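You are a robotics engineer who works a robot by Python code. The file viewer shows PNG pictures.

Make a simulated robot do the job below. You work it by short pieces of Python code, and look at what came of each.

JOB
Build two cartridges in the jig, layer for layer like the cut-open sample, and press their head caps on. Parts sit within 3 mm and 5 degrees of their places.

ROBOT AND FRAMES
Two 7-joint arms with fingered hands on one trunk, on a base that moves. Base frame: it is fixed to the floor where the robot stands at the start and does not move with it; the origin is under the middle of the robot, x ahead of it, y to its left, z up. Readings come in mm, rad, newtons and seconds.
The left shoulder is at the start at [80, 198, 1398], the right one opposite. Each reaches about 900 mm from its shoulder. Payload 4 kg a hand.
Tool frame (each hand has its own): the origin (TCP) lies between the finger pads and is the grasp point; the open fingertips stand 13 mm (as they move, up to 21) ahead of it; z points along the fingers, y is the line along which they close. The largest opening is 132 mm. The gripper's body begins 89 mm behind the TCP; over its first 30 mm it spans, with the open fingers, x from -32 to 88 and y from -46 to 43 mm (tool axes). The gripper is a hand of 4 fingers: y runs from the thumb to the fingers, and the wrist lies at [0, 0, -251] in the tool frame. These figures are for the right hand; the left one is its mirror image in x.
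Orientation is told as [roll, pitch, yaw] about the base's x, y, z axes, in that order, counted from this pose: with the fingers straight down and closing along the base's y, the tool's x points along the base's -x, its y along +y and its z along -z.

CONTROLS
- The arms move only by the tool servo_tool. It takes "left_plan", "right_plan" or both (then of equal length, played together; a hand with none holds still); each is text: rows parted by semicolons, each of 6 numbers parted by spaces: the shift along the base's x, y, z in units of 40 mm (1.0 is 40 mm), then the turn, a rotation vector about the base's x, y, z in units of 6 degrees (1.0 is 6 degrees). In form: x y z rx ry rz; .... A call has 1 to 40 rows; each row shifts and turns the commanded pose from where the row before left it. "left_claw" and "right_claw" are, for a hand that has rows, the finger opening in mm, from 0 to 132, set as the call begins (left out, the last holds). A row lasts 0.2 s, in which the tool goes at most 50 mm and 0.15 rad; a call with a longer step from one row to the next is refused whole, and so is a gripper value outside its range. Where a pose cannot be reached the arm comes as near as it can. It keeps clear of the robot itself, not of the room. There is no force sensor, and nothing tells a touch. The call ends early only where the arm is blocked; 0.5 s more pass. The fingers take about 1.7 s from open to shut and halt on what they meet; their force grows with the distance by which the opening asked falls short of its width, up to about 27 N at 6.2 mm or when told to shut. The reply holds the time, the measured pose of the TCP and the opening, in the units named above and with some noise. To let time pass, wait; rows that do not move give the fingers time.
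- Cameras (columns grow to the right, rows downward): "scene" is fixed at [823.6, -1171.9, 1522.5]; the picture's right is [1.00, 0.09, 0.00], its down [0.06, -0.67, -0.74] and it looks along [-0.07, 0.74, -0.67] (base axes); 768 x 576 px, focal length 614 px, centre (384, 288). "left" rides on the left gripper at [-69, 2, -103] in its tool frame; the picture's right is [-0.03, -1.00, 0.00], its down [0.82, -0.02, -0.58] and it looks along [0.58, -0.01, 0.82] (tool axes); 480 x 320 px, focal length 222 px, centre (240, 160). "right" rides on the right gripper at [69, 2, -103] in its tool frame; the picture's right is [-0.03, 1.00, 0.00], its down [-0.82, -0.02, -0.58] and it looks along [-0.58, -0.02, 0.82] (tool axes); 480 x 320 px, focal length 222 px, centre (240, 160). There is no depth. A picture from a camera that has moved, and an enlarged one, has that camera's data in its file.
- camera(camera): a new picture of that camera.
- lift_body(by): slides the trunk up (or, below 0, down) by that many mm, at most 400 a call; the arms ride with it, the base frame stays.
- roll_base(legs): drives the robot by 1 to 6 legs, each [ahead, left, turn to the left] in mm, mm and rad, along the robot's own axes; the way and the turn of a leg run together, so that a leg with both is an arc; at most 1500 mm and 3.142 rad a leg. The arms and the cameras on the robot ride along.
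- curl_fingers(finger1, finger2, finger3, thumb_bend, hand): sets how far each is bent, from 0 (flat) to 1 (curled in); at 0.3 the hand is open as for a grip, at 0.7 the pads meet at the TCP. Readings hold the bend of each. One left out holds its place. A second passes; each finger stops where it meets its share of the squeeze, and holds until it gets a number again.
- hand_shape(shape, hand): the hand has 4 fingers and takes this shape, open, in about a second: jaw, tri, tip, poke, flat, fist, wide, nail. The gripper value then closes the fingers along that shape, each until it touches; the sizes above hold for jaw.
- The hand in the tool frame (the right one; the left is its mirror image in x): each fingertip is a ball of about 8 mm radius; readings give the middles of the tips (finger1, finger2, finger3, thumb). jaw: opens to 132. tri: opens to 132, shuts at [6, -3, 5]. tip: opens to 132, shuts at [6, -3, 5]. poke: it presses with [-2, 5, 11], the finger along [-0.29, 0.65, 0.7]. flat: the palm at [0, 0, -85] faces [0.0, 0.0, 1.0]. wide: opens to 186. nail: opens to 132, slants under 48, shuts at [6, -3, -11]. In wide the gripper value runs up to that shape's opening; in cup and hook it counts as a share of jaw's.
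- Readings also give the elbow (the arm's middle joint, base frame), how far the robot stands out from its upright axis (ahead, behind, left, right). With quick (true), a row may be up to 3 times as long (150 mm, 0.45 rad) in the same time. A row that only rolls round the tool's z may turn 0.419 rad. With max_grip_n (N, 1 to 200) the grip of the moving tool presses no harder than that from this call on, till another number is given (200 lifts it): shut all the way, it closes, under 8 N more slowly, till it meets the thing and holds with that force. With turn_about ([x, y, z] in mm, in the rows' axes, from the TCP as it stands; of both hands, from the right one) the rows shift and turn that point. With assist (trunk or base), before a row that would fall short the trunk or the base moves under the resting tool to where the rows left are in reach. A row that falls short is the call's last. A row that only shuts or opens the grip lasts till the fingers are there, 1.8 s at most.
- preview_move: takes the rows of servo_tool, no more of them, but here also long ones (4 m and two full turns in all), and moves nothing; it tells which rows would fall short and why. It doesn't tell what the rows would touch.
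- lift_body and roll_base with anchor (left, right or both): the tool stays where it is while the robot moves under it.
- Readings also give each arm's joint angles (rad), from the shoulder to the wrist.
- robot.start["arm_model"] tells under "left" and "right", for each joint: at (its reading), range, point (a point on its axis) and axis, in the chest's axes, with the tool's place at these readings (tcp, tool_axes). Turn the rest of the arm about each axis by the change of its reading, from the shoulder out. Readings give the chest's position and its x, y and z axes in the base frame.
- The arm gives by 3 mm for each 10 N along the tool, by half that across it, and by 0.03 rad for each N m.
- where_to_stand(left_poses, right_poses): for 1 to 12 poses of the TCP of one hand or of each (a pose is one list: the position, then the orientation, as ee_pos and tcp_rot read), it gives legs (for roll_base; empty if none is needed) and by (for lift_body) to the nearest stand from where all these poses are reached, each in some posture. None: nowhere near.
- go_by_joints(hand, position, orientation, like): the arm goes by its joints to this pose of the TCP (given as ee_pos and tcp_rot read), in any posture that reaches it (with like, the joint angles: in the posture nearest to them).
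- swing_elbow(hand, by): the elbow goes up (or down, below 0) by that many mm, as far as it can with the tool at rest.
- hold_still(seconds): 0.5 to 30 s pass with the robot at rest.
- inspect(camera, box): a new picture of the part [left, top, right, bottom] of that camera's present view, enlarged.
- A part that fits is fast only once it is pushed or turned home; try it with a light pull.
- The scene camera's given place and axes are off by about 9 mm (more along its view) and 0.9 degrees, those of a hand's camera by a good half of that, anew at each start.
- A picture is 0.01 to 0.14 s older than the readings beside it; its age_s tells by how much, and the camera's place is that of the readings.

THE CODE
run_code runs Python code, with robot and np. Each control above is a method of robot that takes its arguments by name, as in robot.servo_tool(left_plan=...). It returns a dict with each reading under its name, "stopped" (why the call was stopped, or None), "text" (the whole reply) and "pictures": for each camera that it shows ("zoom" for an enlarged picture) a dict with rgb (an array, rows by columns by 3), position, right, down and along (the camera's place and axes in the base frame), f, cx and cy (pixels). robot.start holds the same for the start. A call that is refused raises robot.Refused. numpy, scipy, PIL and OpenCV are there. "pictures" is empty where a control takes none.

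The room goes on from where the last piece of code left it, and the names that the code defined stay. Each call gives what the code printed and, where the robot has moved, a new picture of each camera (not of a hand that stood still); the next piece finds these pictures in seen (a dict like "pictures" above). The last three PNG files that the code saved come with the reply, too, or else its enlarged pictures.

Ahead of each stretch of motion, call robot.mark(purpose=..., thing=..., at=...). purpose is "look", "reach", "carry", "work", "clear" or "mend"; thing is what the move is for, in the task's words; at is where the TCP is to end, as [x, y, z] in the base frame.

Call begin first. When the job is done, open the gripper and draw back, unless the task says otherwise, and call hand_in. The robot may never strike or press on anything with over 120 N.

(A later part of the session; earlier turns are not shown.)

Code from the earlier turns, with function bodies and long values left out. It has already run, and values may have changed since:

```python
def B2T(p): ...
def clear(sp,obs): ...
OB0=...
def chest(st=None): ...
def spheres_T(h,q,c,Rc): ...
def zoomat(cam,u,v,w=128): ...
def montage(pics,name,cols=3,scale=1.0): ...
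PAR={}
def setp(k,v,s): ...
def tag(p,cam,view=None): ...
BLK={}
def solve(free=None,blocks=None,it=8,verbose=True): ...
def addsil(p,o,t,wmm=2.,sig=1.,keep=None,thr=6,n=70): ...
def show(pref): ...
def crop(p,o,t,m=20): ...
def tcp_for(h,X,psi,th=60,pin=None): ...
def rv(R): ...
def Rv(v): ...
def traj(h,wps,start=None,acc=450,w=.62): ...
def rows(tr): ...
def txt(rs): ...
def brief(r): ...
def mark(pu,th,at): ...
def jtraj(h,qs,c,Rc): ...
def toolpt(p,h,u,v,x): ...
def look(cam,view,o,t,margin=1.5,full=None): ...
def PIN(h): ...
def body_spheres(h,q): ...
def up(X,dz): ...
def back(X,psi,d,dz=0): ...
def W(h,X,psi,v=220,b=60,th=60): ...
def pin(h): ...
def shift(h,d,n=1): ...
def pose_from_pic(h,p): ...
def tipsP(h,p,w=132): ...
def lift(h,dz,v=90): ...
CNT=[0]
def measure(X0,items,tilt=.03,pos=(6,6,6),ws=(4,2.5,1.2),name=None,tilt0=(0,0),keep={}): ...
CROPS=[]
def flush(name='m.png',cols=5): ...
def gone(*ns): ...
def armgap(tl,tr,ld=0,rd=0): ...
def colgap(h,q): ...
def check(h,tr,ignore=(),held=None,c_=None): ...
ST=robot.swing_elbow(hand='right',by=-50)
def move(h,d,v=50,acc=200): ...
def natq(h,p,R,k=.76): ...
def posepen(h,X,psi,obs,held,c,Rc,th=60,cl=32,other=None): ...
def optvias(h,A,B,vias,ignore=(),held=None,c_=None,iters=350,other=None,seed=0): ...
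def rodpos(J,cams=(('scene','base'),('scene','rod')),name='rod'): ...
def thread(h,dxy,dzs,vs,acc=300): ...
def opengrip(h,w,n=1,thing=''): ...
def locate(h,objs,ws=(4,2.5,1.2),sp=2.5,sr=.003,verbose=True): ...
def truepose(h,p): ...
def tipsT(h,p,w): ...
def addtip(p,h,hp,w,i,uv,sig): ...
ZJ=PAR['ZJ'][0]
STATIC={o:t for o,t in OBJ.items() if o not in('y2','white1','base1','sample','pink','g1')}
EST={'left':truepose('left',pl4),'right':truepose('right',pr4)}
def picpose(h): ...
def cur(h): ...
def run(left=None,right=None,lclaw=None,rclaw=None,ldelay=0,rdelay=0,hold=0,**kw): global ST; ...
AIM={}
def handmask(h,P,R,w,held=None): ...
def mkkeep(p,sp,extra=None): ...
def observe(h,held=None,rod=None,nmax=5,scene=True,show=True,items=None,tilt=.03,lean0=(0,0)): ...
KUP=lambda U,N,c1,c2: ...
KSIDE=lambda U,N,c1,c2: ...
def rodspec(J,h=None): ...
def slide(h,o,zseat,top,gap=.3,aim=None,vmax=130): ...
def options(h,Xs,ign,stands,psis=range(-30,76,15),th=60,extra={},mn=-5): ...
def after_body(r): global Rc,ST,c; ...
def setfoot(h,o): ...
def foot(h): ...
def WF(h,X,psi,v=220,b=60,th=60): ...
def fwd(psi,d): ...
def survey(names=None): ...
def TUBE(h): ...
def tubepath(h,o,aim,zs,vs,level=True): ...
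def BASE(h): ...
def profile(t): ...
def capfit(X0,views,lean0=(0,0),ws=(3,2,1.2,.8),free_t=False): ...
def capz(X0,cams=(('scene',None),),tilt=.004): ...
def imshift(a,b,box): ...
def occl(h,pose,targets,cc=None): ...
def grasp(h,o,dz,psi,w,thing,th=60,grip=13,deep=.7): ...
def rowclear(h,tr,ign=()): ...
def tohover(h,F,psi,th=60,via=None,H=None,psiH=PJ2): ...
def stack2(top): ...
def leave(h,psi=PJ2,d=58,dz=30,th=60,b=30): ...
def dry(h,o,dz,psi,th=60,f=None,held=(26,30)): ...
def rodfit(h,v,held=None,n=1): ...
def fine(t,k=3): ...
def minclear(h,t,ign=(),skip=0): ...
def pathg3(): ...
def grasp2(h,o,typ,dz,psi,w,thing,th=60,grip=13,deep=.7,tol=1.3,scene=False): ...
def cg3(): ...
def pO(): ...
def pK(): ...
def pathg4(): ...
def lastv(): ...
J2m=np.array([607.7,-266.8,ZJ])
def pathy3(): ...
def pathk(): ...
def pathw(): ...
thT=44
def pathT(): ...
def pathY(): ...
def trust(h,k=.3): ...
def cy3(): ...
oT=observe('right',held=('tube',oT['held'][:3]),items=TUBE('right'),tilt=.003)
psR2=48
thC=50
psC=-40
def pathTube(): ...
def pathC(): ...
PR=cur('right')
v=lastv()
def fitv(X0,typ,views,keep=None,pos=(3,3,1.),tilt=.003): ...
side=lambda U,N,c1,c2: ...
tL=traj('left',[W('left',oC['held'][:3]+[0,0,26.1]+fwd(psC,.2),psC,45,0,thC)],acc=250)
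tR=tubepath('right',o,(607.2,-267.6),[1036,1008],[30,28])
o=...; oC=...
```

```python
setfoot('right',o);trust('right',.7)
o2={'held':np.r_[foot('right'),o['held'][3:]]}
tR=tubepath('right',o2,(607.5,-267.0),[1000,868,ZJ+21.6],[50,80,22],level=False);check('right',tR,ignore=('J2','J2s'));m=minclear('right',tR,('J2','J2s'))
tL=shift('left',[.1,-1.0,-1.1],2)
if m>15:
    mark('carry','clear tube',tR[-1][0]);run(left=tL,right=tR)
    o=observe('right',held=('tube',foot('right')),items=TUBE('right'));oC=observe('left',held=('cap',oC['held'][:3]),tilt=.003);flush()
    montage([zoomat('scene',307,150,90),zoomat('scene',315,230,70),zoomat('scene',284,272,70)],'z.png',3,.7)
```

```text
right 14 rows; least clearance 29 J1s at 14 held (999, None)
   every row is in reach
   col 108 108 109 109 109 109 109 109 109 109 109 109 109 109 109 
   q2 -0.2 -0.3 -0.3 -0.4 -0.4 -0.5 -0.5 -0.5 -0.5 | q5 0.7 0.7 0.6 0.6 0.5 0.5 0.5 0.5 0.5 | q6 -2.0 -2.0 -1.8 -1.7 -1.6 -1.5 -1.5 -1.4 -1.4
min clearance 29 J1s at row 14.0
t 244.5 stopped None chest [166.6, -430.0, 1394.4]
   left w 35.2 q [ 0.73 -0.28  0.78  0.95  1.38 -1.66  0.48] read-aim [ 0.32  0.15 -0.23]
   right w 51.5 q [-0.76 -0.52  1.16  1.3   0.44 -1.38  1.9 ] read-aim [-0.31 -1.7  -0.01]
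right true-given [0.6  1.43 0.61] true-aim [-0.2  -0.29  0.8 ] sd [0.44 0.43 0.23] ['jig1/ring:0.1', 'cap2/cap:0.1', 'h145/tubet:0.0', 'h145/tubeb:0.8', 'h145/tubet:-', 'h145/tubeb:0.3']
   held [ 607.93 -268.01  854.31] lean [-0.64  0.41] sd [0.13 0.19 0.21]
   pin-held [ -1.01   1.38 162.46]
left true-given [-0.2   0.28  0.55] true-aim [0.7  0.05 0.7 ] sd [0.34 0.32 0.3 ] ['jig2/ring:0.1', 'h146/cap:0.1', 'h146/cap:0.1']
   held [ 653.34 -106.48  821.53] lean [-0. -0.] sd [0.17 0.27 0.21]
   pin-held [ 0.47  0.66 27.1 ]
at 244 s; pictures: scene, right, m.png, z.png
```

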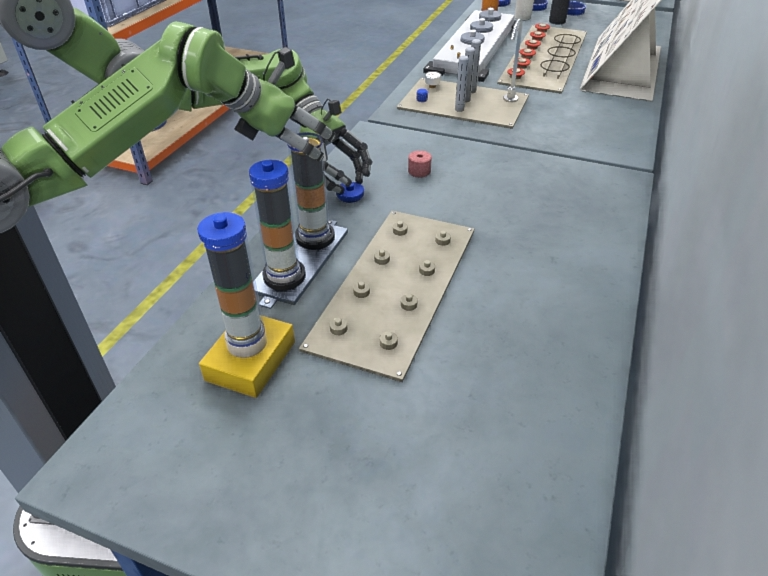

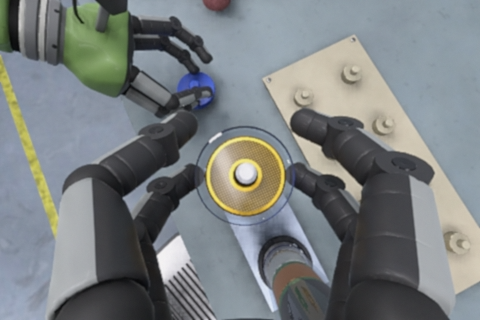

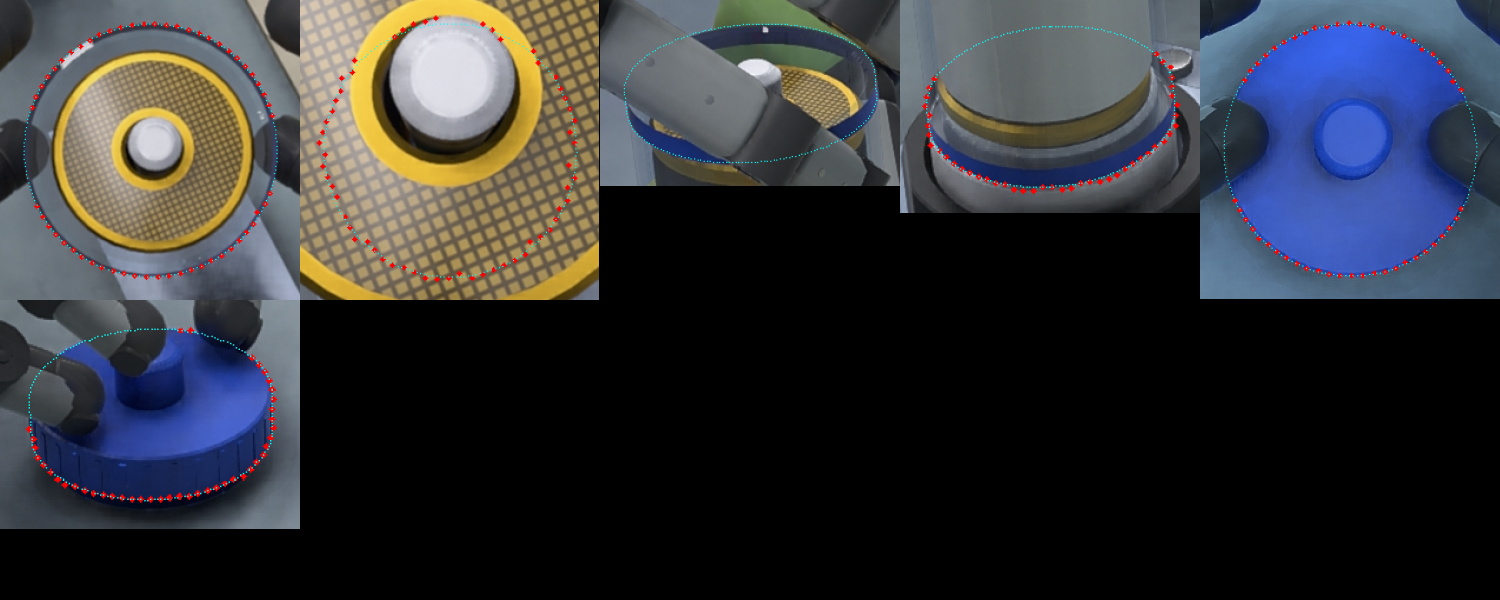

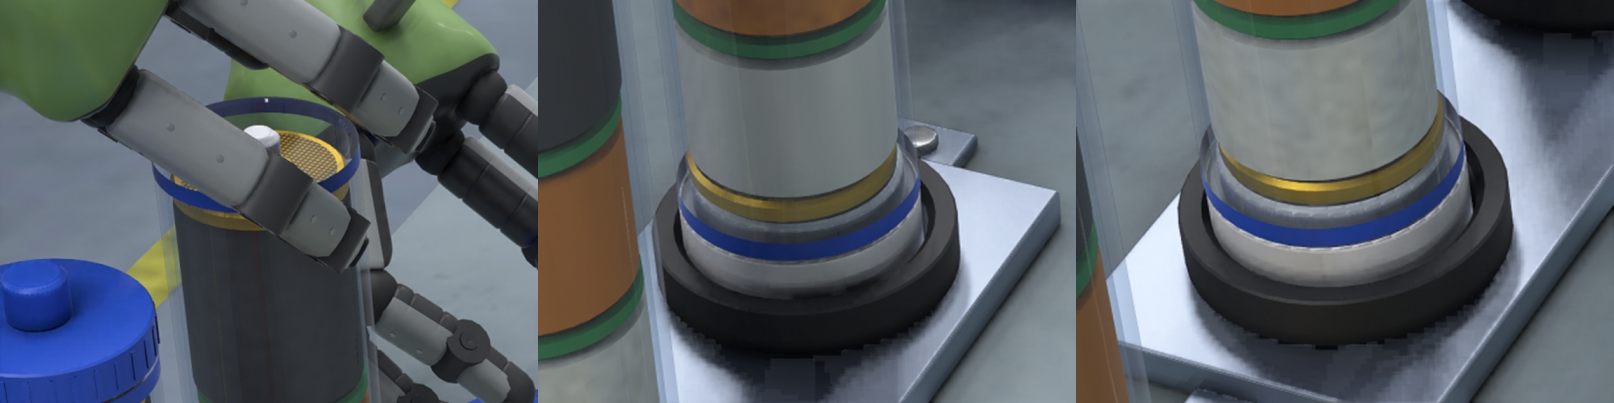

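```python
c,Rc=chest();OB0['J2s']=(OB0['J2s'][0],OB0['J2s'][1],29,1033)
psP=-67;pl=tcp_for('left',np.r_[J2m[:2],1070],psP,thC);ql=natq('left',Rc.T@(pl[0]-c),Rc.T@pl[1]);print(ql,colgap('left',ql));spl=body_spheres('left',ql)
C=np.array([823.6,-1171.9,1522.5]);res=[]
for x in range(520,700,30):
  for y in range(-380,-560,-40):
    for z in(1150,1200,1250):
      for ps in(20,35,48):
        p,R=tcp_for('right',(x,y,z),ps,thT);q=natq('right',Rc.T@(p-c),Rc.T@R)
        if q is None: continue
        sp=body_spheres('right',q);P=sp[:,:3]@Rc.T+c;g=999
        for X in(up(J2m,30),up(J2m,200),up(J2m,250)):
            d=X-C;tt=np.clip((P-C)@d/(d@d),0,1);g=min(g,(np.linalg.norm(P-(C+tt[:,None]*d),axis=1)-sp[:,3]).min())
        ga=(np.linalg.norm(sp[:,None,:3]-spl[None,:,:3],axis=2)-sp[:,None,3]-spl[None,:,3]).min()
        cl=clear(spheres_T('right',q,c,Rc),OB0)[0];cg=colgap('right',q)
        if g>25 and ga>70 and cl>70 and cg>25 and q[5]>-2.5: res.append((round(np.linalg.norm(np.array([x,y,z])-pin('right'))),x,y,z,ps,round(g),round(ga),round(cl),round(cg),q.round(1).tolist()))
for r in sorted(res)[:12]: print(r)
```

```text
[ 0.41 -0.53  1.13  1.49  1.9  -2.46  1.35] 29.804640416854028
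(211, 550, -420, 1150, 20, 53, 81, 89, 111, [-0.8, -1.0, 1.4, 1.9, 0.3, -1.9, 2.5])
(211, 550, -420, 1150, 35, 45, 83, 92, 93, [-0.6, -1.1, 1.4, 1.9, 0.6, -1.9, 2.1])
(211, 550, -420, 1150, 48, 41, 87, 96, 73, [-0.4, -1.0, 1.4, 1.9, 0.9, -1.9, 1.9])
(221, 520, -420, 1150, 20, 82, 87, 96, 118, [-0.9, -1.1, 1.4, 2.0, 0.3, -2.0, 2.6])
(221, 520, -420, 1150, 35, 74, 91, 99, 102, [-0.7, -0.9, 1.2, 2.1, 0.6, -2.0, 2.3])
(221, 520, -420, 1150, 48, 69, 97, 100, 81, [-0.5, -0.9, 1.2, 2.1, 1.0, -2.1, 2.0])
(223, 550, -380, 1200, 35, 74, 74, 136, 107, [-0.7, -0.7, 1.4, 1.9, 0.7, -2.3, 2.5])
(223, 550, -380, 1200, 48, 69, 81, 135, 92, [-0.6, -0.7, 1.4, 1.9, 1.0, -2.3, 2.3])
(225, 670, -380, 1200, 20, 42, 73, 129, 97, [-0.6, -0.2, 1.2, 1.6, 0.6, -2.2, 2.5])
(225, 670, -380, 1200, 35, 49, 80, 118, 85, [-0.5, -0.2, 1.2, 1.6, 0.9, -2.2, 2.3])
(225, 670, -380, 1200, 48, 57, 81, 107, 79, [-0.4, -0.2, 1.2, 1.5, 1.1, -2.3, 2.1])
(232, 520, -380, 1200, 20, 101, 84, 141, 123, [-1.0, -0.7, 1.4, 1.9, 0.4, -2.4, 2.8])
at 244 s; pictures: none, as the robot has not moved
```

```python
def pathRest(): return traj('right',[W('right',up(pin('right'),68),psR2,130,30,thT),W('right',(545,-420,1150),42,220,0,thT)])
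HC=np.array([607.5,-267.0,1044.])
def pathCap():
    F=foot('left');u=(F[:2]-HC[:2])/np.linalg.norm(F[:2]-HC[:2])
    return traj('left',[WF('left',up(F,22),psC,70,8,thC),WF('left',np.r_[F[:2]-u*20,HC[2]-40],psC-12,220,70,thC),WF('left',np.r_[HC[:2]+u*62,HC[2]+20],psP+4,200,30,thC),WF('left',HC,psP,100,0,thC)],acc=380)
setfoot('left',oC);tR=pathRest();tL=pathCap();check('right',tR,ignore=('J2s',));rowclear('right',tR);check('left',tL,ignore=('cap2',),held=(31,27));rowclear('left',tL,('cap2',))
for d in(0,2): armgap(tL,tR,ld=d)
```

```text
right 9 rows; least clearance 27 J2 at 1 held (999, None)
   every row is in reach
   col 109 108 108 108 106 103 98 91 86 83 
   q2 -0.5 -0.4 -0.5 -0.8 -1.0 -1.1 | q5 0.5 0.5 0.6 0.7 0.8 0.8 | q6 -1.4 -1.5 -1.7 -1.9 -1.9 -1.9
5J2s 5J2s 10J2s 33J2s 55J2s 57J1 61J1 80J1 92J1 96J1
left 13 rows; least clearance 33 J2s at 13 held (7, 'J2')
   every row is in reach
   col 62 61 56 56 53 54 56 57 54 51 44 38 32 30 
   q2 -0.3 -0.3 -0.3 -0.3 -0.3 -0.4 -0.5 -0.5 | q5 1.4 1.4 1.5 1.7 2.0 2.0 1.9 1.9 | q6 -1.7 -1.7 -1.9 -2.3 -2.5 -2.6 -2.5 -2.5
80J2s 80J2s 80J2s 78J2s 73J2s 68J2s 58J2s 53J2s 45J2s 46J2s 43J2s 37J2s 33J2s 32J2s
arm gap (85, 13)
arm gap (85, 15)
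at 244 s; pictures: scene
```

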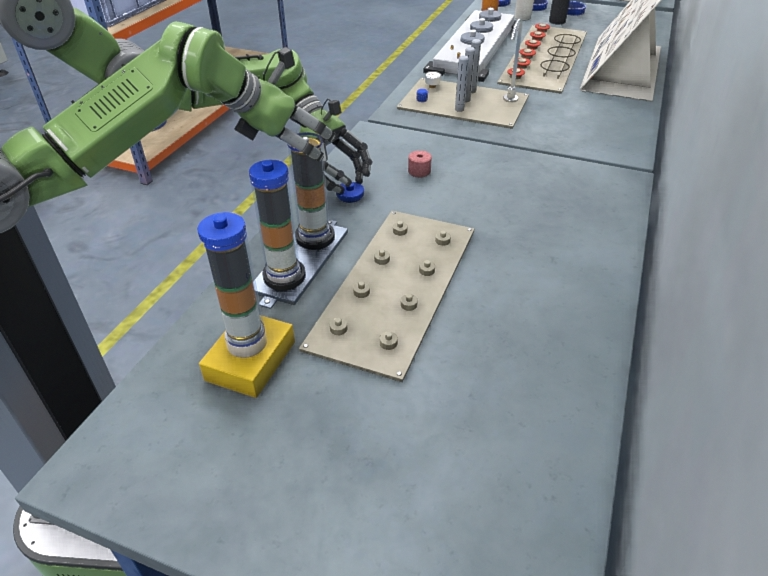

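```python
dL=np.array([-.2,-.5,-.9]);PL=cur('left')[0]+dL
mark('clear','clear tube',cur('right')[0]);run(left=shift('left',dL,1),right=shift('right',[0,0,0],1),rclaw=78,hold=1)
mark('reach','head cap',PL);run(left=shift('left',[0,0,0],1),lclaw=8,max_grip_n=18)
EST['left']=(PL,cur('left')[1]);setfoot('left',oC);gone('cap2');STATIC.pop('cap2')
print(ST['left_width'],ST['right_width'])
if 9<ST['left_width']<18 and ST['right_width']>74:
    tR=pathRest();tL=pathCap();mark('carry','head cap',tL[-1][0]);run(left=tL,right=tR)
    o=observe('left',held=('cap',foot('left')),show=False);v=lastv()
    X=capfit(o['held'][:3],[('scene',None),('left',v)]);flush(cols=2)
```

```text
t 245.9 stopped None chest [166.9, -430.3, 1393.5]
   left w 34.6 q [ 0.73 -0.28  0.78  0.94  1.38 -1.66  0.48] read-aim [-0.11  0.48  0.24]
   right w 75.7 q [-0.76 -0.52  1.16  1.3   0.44 -1.38  1.9 ] read-aim [ 0.35  0.18 -0.42]
t 251.1 stopped None chest [167.4, -430.6, 1393.4]
   left w 15.7 q [ 0.73 -0.28  0.78  0.94  1.38 -1.66  0.48] read-aim [ 1.14 -0.32 -0.22]
15.7 75.8
t 254.9 stopped None chest [166.7, -431.3, 1395.0]
   left w 15.2 q [ 0.43 -0.73  1.44  1.24  1.77 -2.31  1.12] read-aim [-0.4  -0.19 -2.63]
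   right w 75.8 q [-0.49 -0.93  1.3   2.    0.82 -1.97  2.06] read-aim [ 0.43 -0.72 -0.9 ]
left true-given [ 0.04 -0.07  0.23] true-aim [ 0.01  0.19 -1.52] sd [0.37 0.93 0.66] ['h147/cap:0.4', 'h147/cap:0.3']
   held [ 607.03 -265.5  1041.44] lean [ 0.07 -1.08] sd [0.31 0.92 0.5 ]
   pin-held [ 0.72 -1.34 27.19]
cap [ 606.9  -265.52 1041.57] lean [ 0.67 -1.58] sd [0.19 0.15 0.12] [0.66 0.39] [0.21, 0.27] [29.1   5.75 17.72  0.87 25.61]
at 256 s; pictures: scene, right, left, m.png
```

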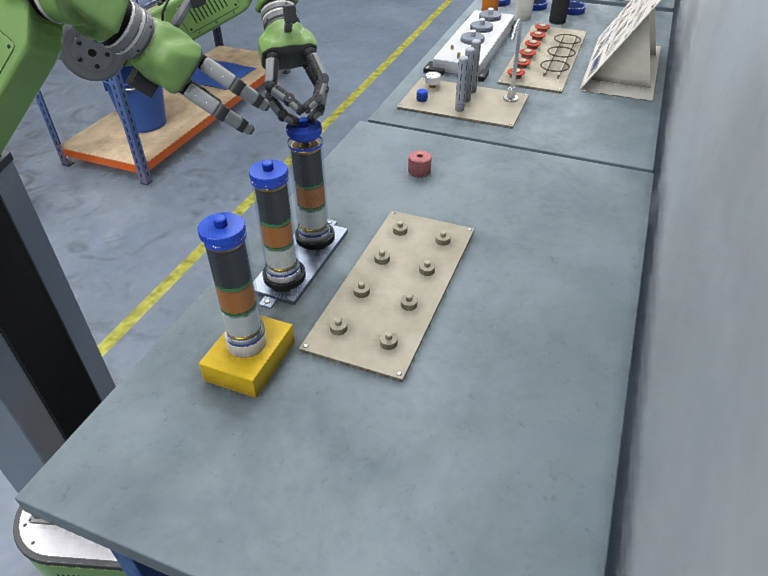

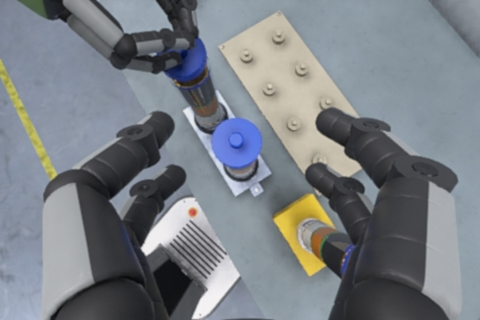

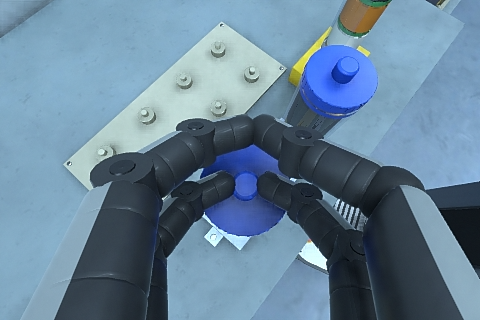

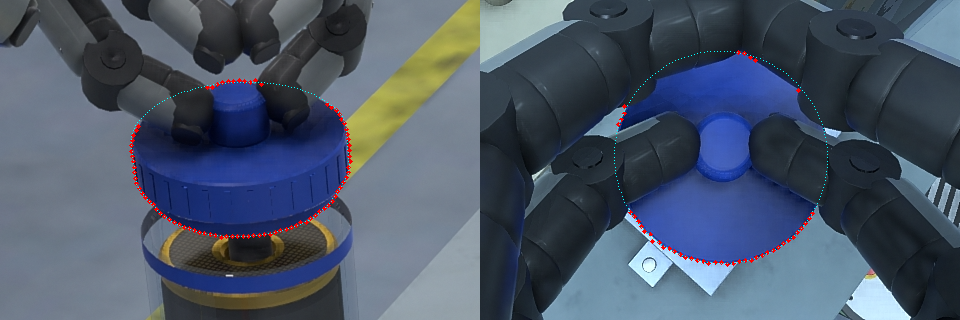

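```python
vL=v
oo=observe('right',show=False);vR=lastv()
CNT[0]+=1;ot='m%d'%CNT[0];setp('o_'+ot,[607.6,-267,853.8,0,0],[2,2,.3,.01,.01])
Sf=tag(robot.camera(camera='scene')['pictures']['scene'],'scene');Rf=tag(robot.camera(camera='right')['pictures']['right'],'right',vR)
capS=np.array([[*up(X,z),27] for z in(12,)]);hm=handmask('left',*cur('left'),ST['left_width'])
L=[(look('scene',None,ot,'tubet',full=Sf),'tubet',lambda U,N,c1,c2:N[:,1]>-.35),(look('scene',None,ot,'tubeb',full=Sf),'tubeb',lambda U,N,c1,c2:N[:,1]>.1)]
for w in(2.5,1.5,.9):
    ks=[addsil(p,ot,t_,w,keep=k_) for p,t_,k_ in L];s=solve(free={'o_'+ot},blocks=[k for k in ks if k in BLK],it=4)
for k in ks: BLK.pop(k,None)
CROPS.extend(crop(p,ot,t_) for p,t_,_ in L);T2=PAR['o_'+ot].copy();print('tube',T2[:3],np.degrees(T2[3:]),s['o_'+ot],'top',T2[:2]+T2[3:]*178.5)
X2=capfit(X[:3],[('scene',None),('left',vL)],lean0=X[3:])
flush(cols=4);montage([zoomat('scene',306,138,56),zoomat('right',187,68,80)],'z.png',2)
```

```text
right true-given [ 0.28  0.61 -0.01] true-aim [ 0.46 -0.99 -0.64] sd [0.57 0.58 0.61] ['jig1/ring:0.0', 'jig2/ring:0.1']
tube [ 606.96 -267.31  853.8 ] [ 0.01 -0.06] [0.23 0.43 0.29 0.   0.  ] top [ 607.  -267.5]
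cap [ 606.9  -265.51 1041.56] lean [ 0.65 -1.65] sd [0.19 0.15 0.12] [0.66 0.38] [0.21, 0.29] [29.1   5.75 17.72  0.87 25.61]
at 261 s; pictures: m.png, z.png
```

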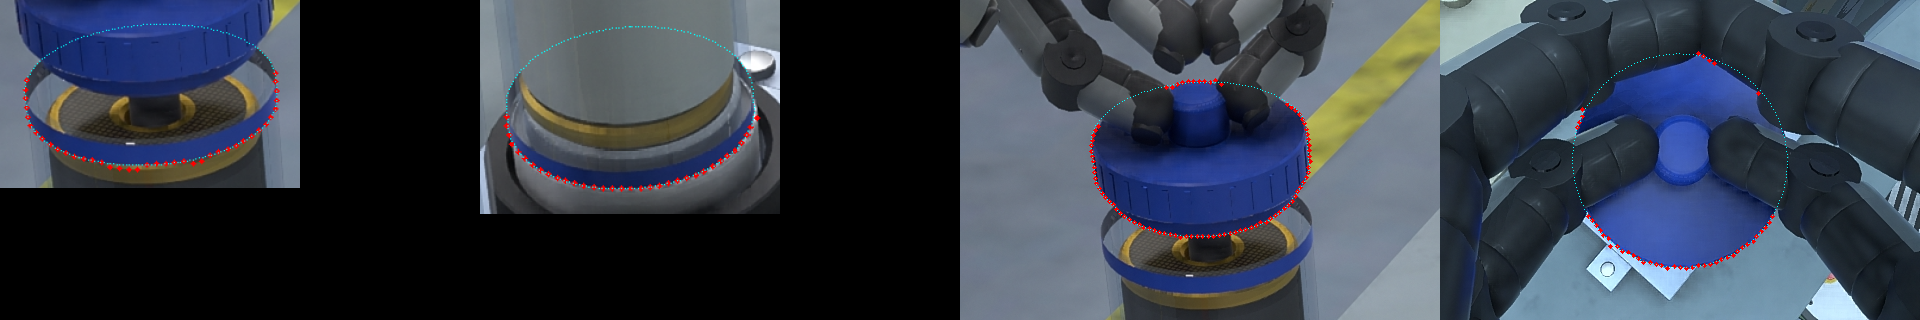

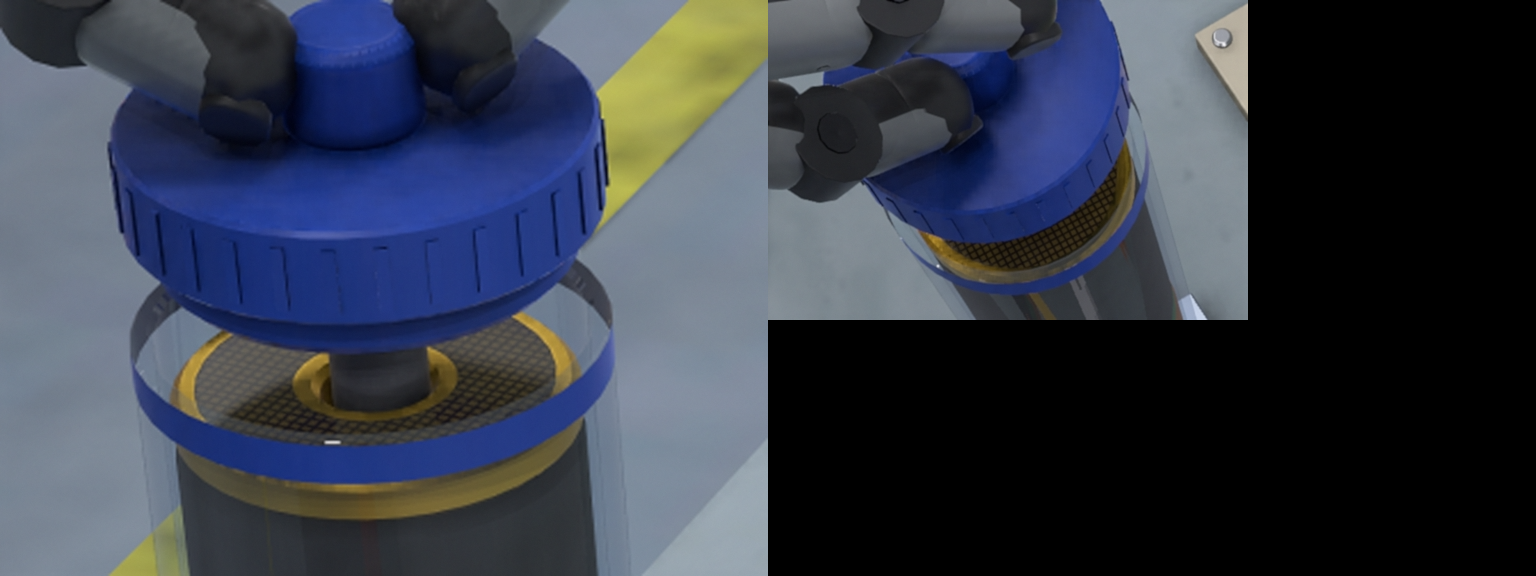

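```python
ZC=1032.3-5.75;o={'held':X2};setfoot('left',o)
t=tubepath('left',o,(607.3,-267.2),[1039,ZC+.3],[20,14],level=False)
mark('carry','head cap',t[-1][0]);run(left=t)
o=observe('left',held=('cap',foot('left')),show=False);vL=lastv()
X3=capfit(foot('left'),[('scene',None),('left',vL)]);flush(cols=2)
montage([zoomat('scene',306,142,56),zoomat('scene',269,178,56),zoomat('right',187,68,80)],'z.png',3,.8)
```

```text
t 262.2 stopped None chest [166.7, -431.1, 1395.1]
   left w 15.2 q [ 0.42 -0.73  1.4   1.25  1.74 -2.28  1.08] read-aim [0.15 0.57 0.27]
left true-given [-0.79 -0.19  0.81] true-aim [-0.21  0.76  1.48] sd [0.37 0.93 0.6 ] ['h152/cap:0.3', 'h152/cap:0.4']
   held [ 607.05 -265.73 1026.67] lean [ 0.54 -3.12] sd [0.31 0.91 0.52]
   pin-held [ 0.93 -2.02 28.73]
cap [ 607.43 -267.2  1028.56] lean [-0.66  1.56] sd [0.19 0.16 0.14] [0.7  0.48] [0.53, 0.22] [29.1   5.75 17.72  0.87 25.61]
at 264 s; pictures: scene, left, m.png, z.png
```

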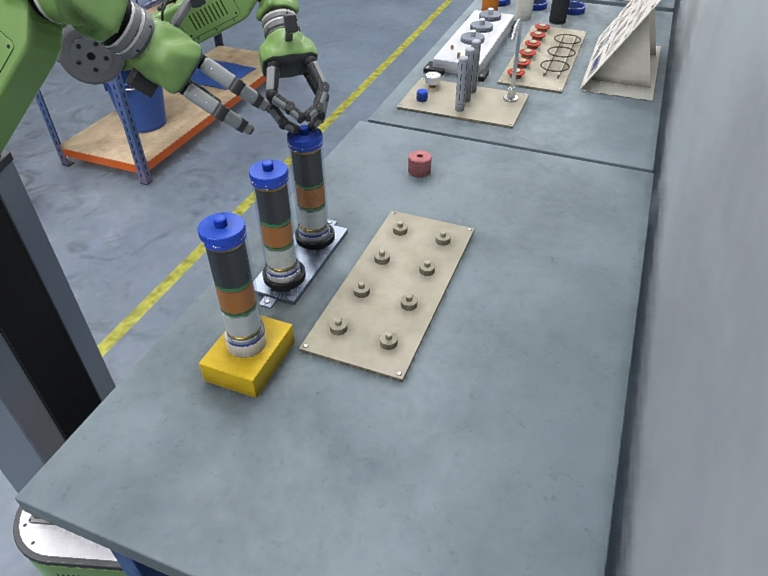

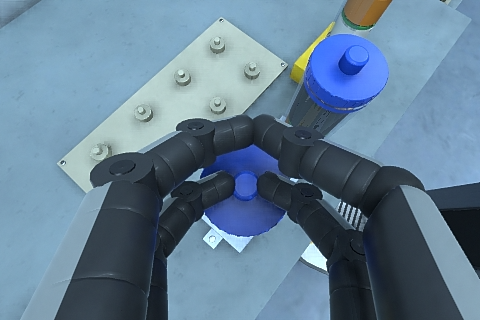

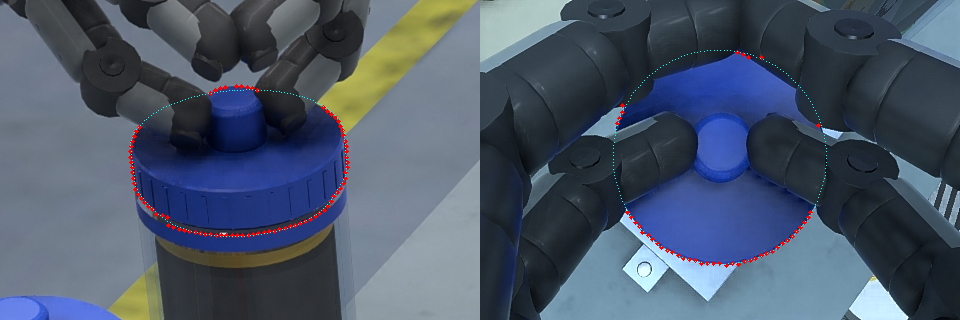

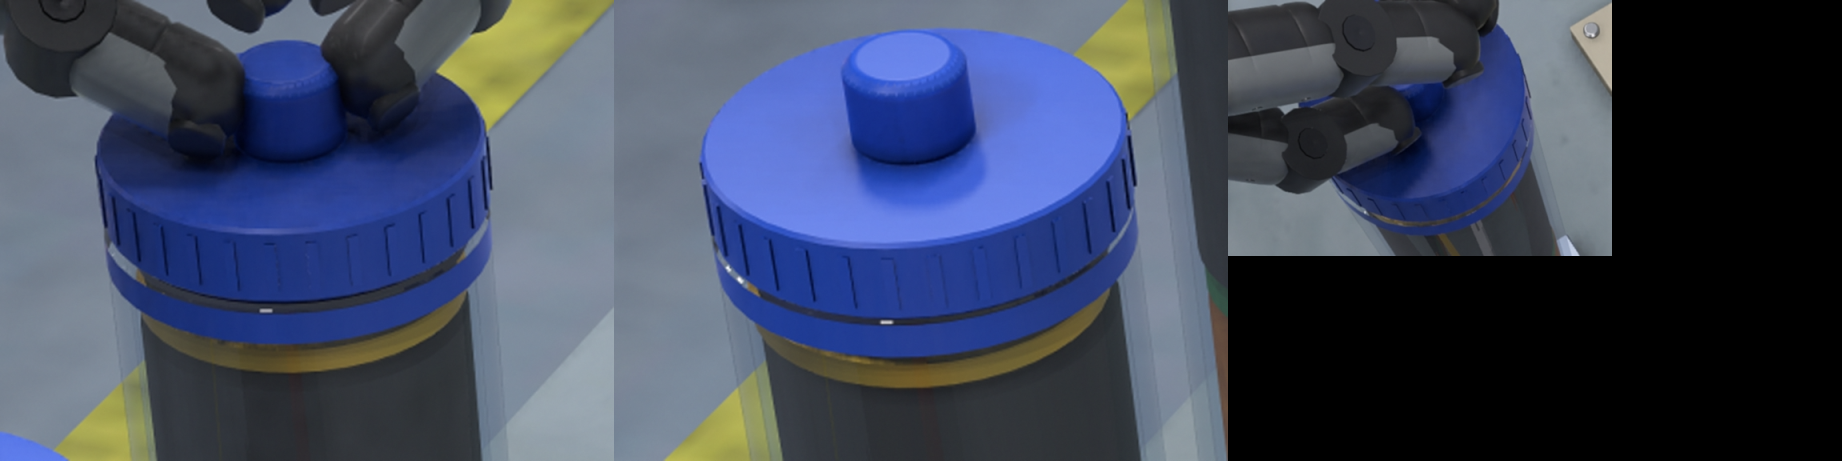

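```python
P1=cur('left')[0].copy();cmd0=AIM['left'].copy()
t=move('left',fwd(psP,1.2)+[0,0,-8.5],12);mark('work','head cap',t[-1][0]);run(left=t,hold=2)
print('reading vs start',np.array(ST['left_ee_pos'])-P1)
o=observe('left',held=('cap',foot('left')+[0,0,4]),show=False);vL=lastv()
X4=capfit([607.3,-267.2,1027],[('scene',None),('left',vL)]);flush(cols=2);print('hand moved',cur('left')[0]-P1)
montage([zoomat('scene',306,142,56),zoomat('scene',269,178,56),zoomat('right',187,68,80)],'z.png',3,.8)
```

```text
t 265.8 stopped None chest [165.3, -430.6, 1396.7]
   left w 15.3 q [ 0.42 -0.72  1.39  1.25  1.73 -2.26  1.06] read-aim [-0.64  0.58  6.08]
reading vs start [-0.7  -1.01 -3.34]
left true-given [-0.03 -0.15  0.52] true-aim [-0.32  0.76  7.21] sd [0.37 0.93 0.62] ['h154/cap:0.3', 'h154/cap:0.4']
   held [ 607.34 -265.97 1025.94] lean [ 0.15 -2.6 ] sd [0.3  0.91 0.5 ]
   pin-held [ 0.89 -2.09 28.18]
cap [ 607.41 -265.66 1025.6 ] lean [ 0.07 -4.07] sd [0.18 0.19 0.23] [0.76 0.66] [0.36, 0.27] [29.1   5.75 17.72  0.87 25.61]
hand moved [ 0.15 -0.35 -1.29]
at 268 s; pictures: scene, m.png, z.png
```

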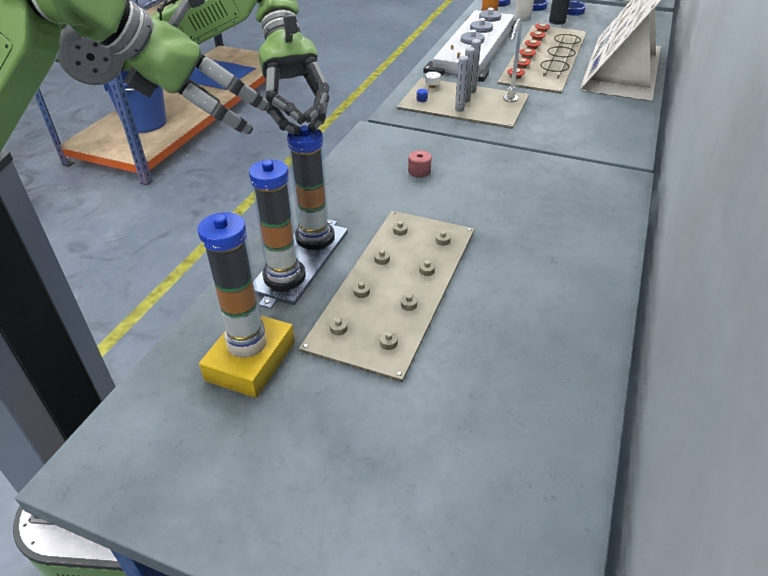

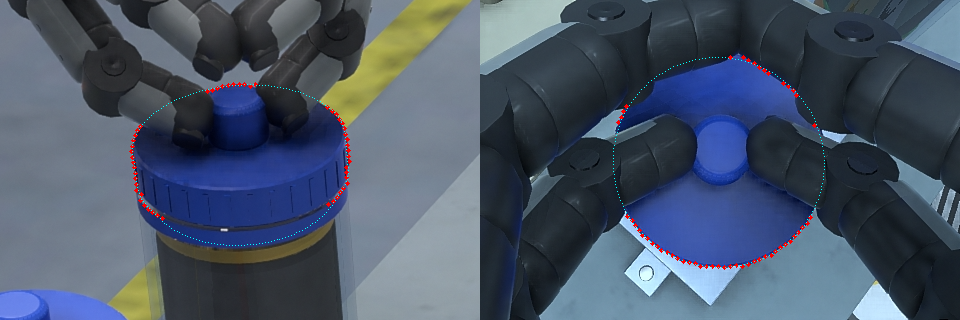

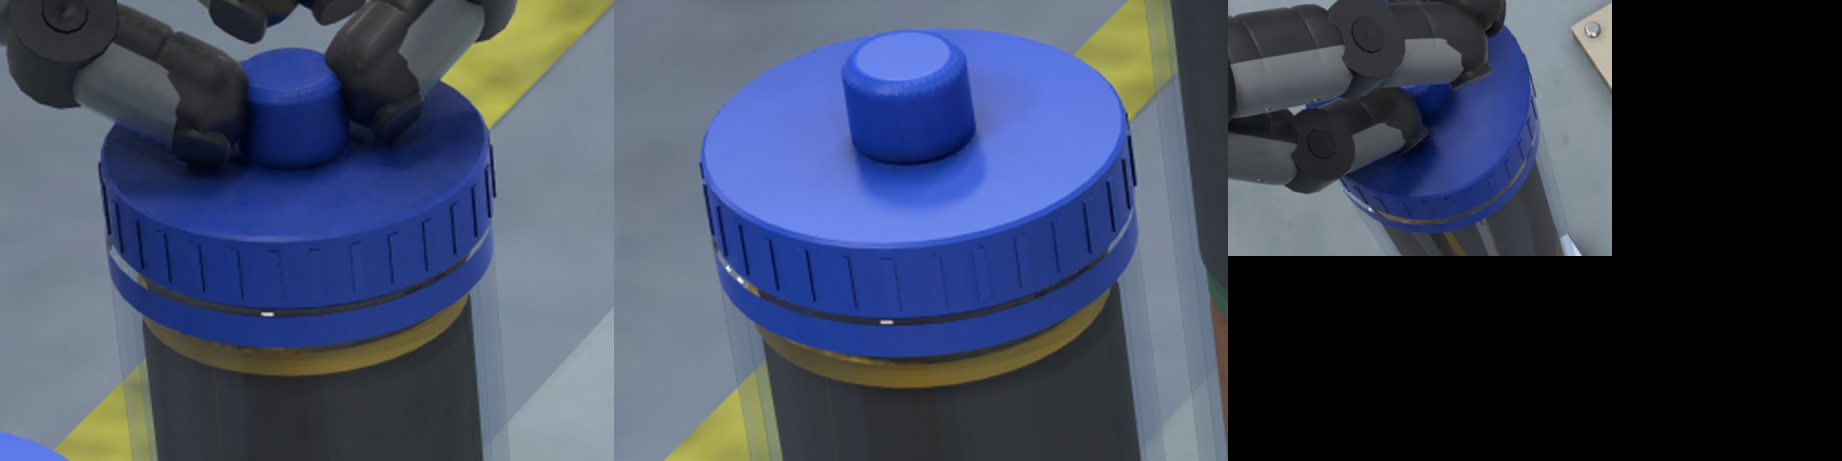

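```python
box=[280,120,336,162];bb=[279,204,349,256]
A0=robot.inspect(camera='scene',box=box)['pictures']['zoom'];B0=robot.inspect(camera='scene',box=bb)['pictures']['zoom']
t=move('left',fwd(psP,-1.0)+[0,0,15],16);mark('work','head cap',t[-1][0]);P2=cur('left')[0].copy()
try: run(left=t,hold=1)
except RuntimeError as e: print(e)
A1=robot.inspect(camera='scene',box=box)['pictures']['zoom'];B1=robot.inspect(camera='scene',box=bb)['pictures']['zoom']
print('cap',imshift(A0,A1,(250,200,520,380)),'base',imshift(B0,B1,(260,250,500,390)),'hand',np.array(ST['left_ee_pos'])-P2)
montage([A0,A1,B0,B1],'z.png',2,.9)
```

```text
t 271.6 stopped None chest [167.2, -432.0, 1396.6]
   left w 15.3 q [ 0.42 -0.73  1.41  1.25  1.74 -2.28  1.09] read-aim [ -0.12  -1.31 -10.87]
cap (-2.5, -22.0, 0.86) base (-1.0, -19.75, 0.99) hand [-1.25 -1.26  2.65]
at 272 s; pictures: scene, left, z.png
```

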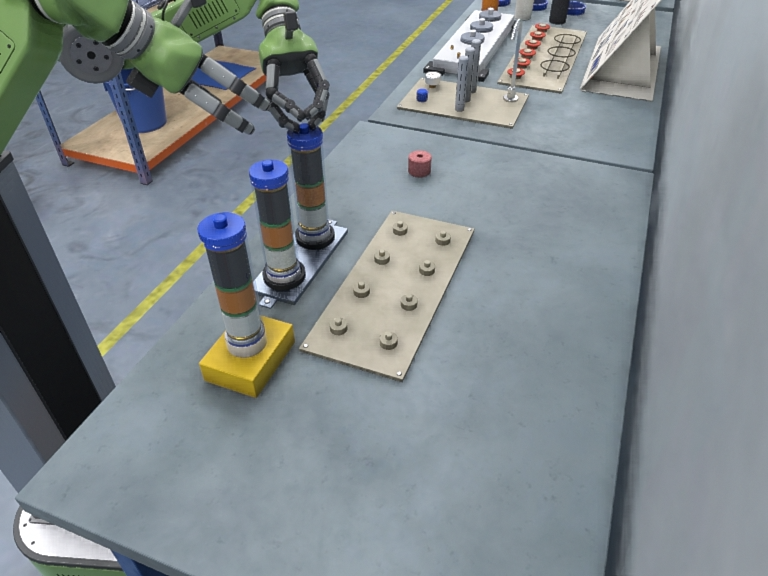

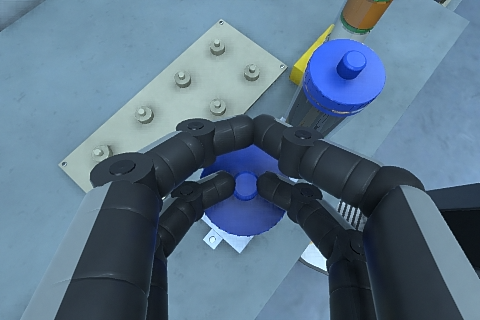

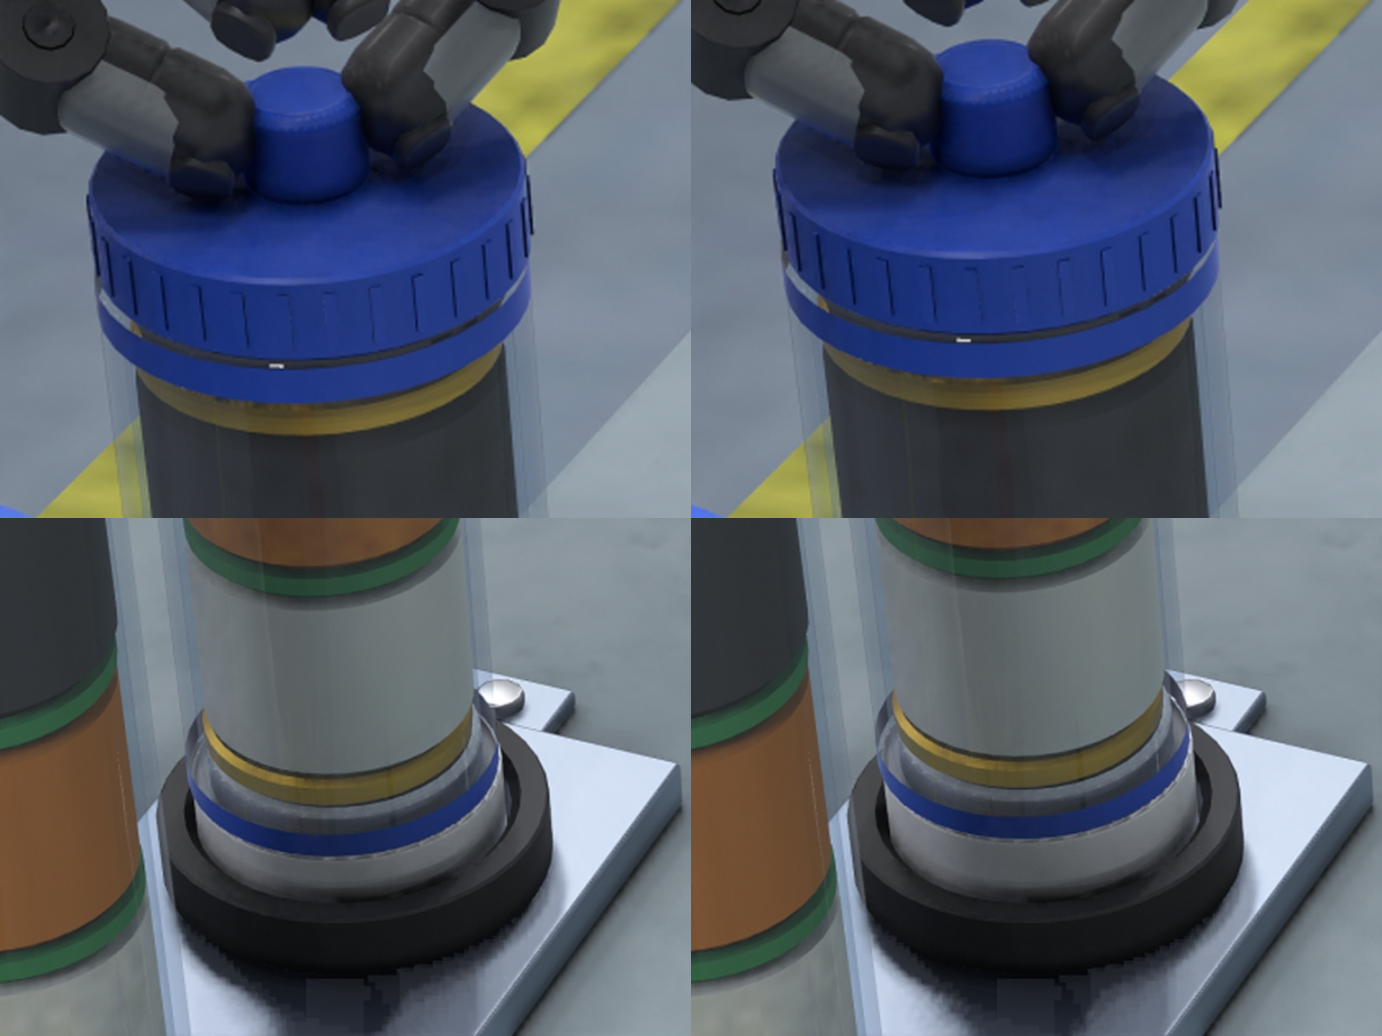

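```python
t=move('left',[0,0,-5.6],12);mark('work','cartridge',t[-1][0]);run(left=t)
B2=robot.inspect(camera='scene',box=bb)['pictures']['zoom'];A2=robot.inspect(camera='scene',box=box)['pictures']['zoom']
print('base vs pressed',imshift(B0,B2,(260,250,500,390)),'cap',imshift(A0,A2,(250,200,520,380)))
OB0['J2']=(OB0['J2'][0],OB0['J2'][1],9,1058);OB0['J2s']=(OB0['J2s'][0],OB0['J2s'][1],30,1046)
def pathEnd(): return traj('left',[W('left',back(pin('left'),psP,14,32),psP,110,20,thC),W('left',(600,-130,1110),-50,200,0,thC)])
t=pathEnd();check('left',t,ignore=('J2s',));rowclear('left',t);armgap(t,[cur('right')]*2)
montage([A2,B2],'z.png',2,.9)
```

```text
t 273.2 stopped None chest [167.3, -432.0, 1396.7]
   left w 15.3 q [ 0.42 -0.73  1.4   1.25  1.74 -2.27  1.08] read-aim [ 0.67 -0.48  1.06]
base vs pressed (0.0, -0.5, 1.0) cap (-2.0, 0.25, 0.99)
left 7 rows; least clearance 25 J2 at 0 held (999, None)
   every row is in reach
   col 26 27 30 31 32 34 38 40 
   q2 -0.6 -0.5 -0.5 -0.4 -0.4 | q5 1.8 2.0 2.1 2.2 2.2 | q6 -2.4 -2.5 -2.7 -2.7 -2.7
6J2s 10J2s 27J2s 40J2s 55J2s 77J2s 93J2s 99J2s
arm gap (89, 2)
at 274 s; pictures: scene, left, z.png
```

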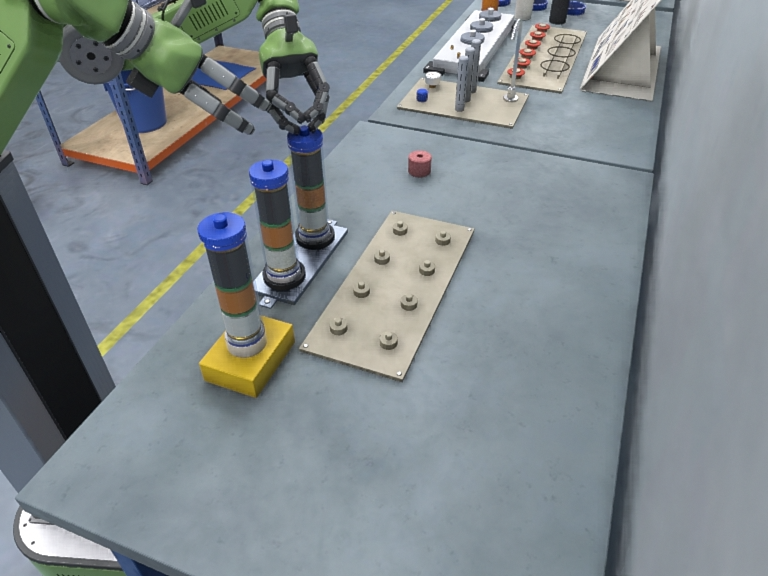

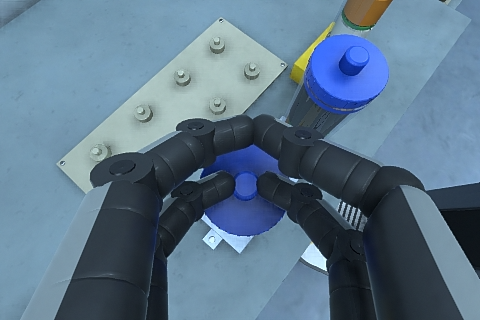

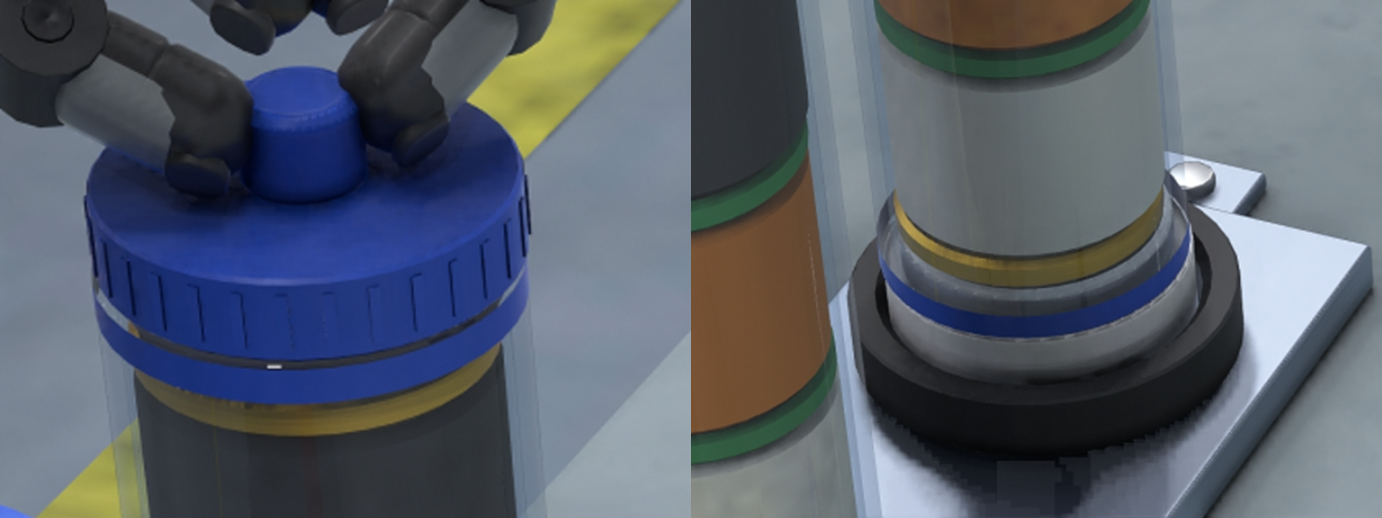

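```python
def pathEnd(): return traj('left',[W('left',back(pin('left'),psP,14,30),psP,110,20,thC),W('left',(625,-120,1100),-42,200,0,thC)])
t=pathEnd();check('left',t,ignore=('J2s',))
opengrip('left',60,thing='head cap')
t=pathEnd();mark('clear','cartridge',t[-1][0]);run(left=t)
S=robot.camera(camera='scene')['pictures']['scene']
montage([zoomat('scene',290,215,200)],'z.png',1,1.6)
montage([zoomat('scene',306,142,56),zoomat('scene',269,178,56),zoomat('scene',222,233,64),zoomat('scene',315,230,60),zoomat('scene',284,272,60),zoomat('scene',246,340,70)],'y.png',3,.75)
```

```text
left 7 rows; least clearance 25 J2 at 0 held (999, None)
   every row is in reach
   col 26 27 30 31 32 34 36 37 
   q2 -0.6 -0.5 -0.5 -0.4 -0.4 | q5 1.8 2.0 2.0 1.9 1.9 | q6 -2.4 -2.5 -2.5 -2.4 -2.4
t 277.3 stopped None chest [166.9, -432.2, 1396.7]
   left w 59.6 q [ 0.42 -0.73  1.4   1.25  1.74 -2.27  1.08] read-aim [-0.04 -0.47  2.16]
t 279.3 stopped None chest [167.0, -430.2, 1404.1]
   left w 59.6 q [ 0.76 -0.64  1.45  1.2   1.72 -2.26  1.19] read-aim [-1.23 -0.72 -0.53]
at 279 s; pictures: scene, left, z.png, y.png
```

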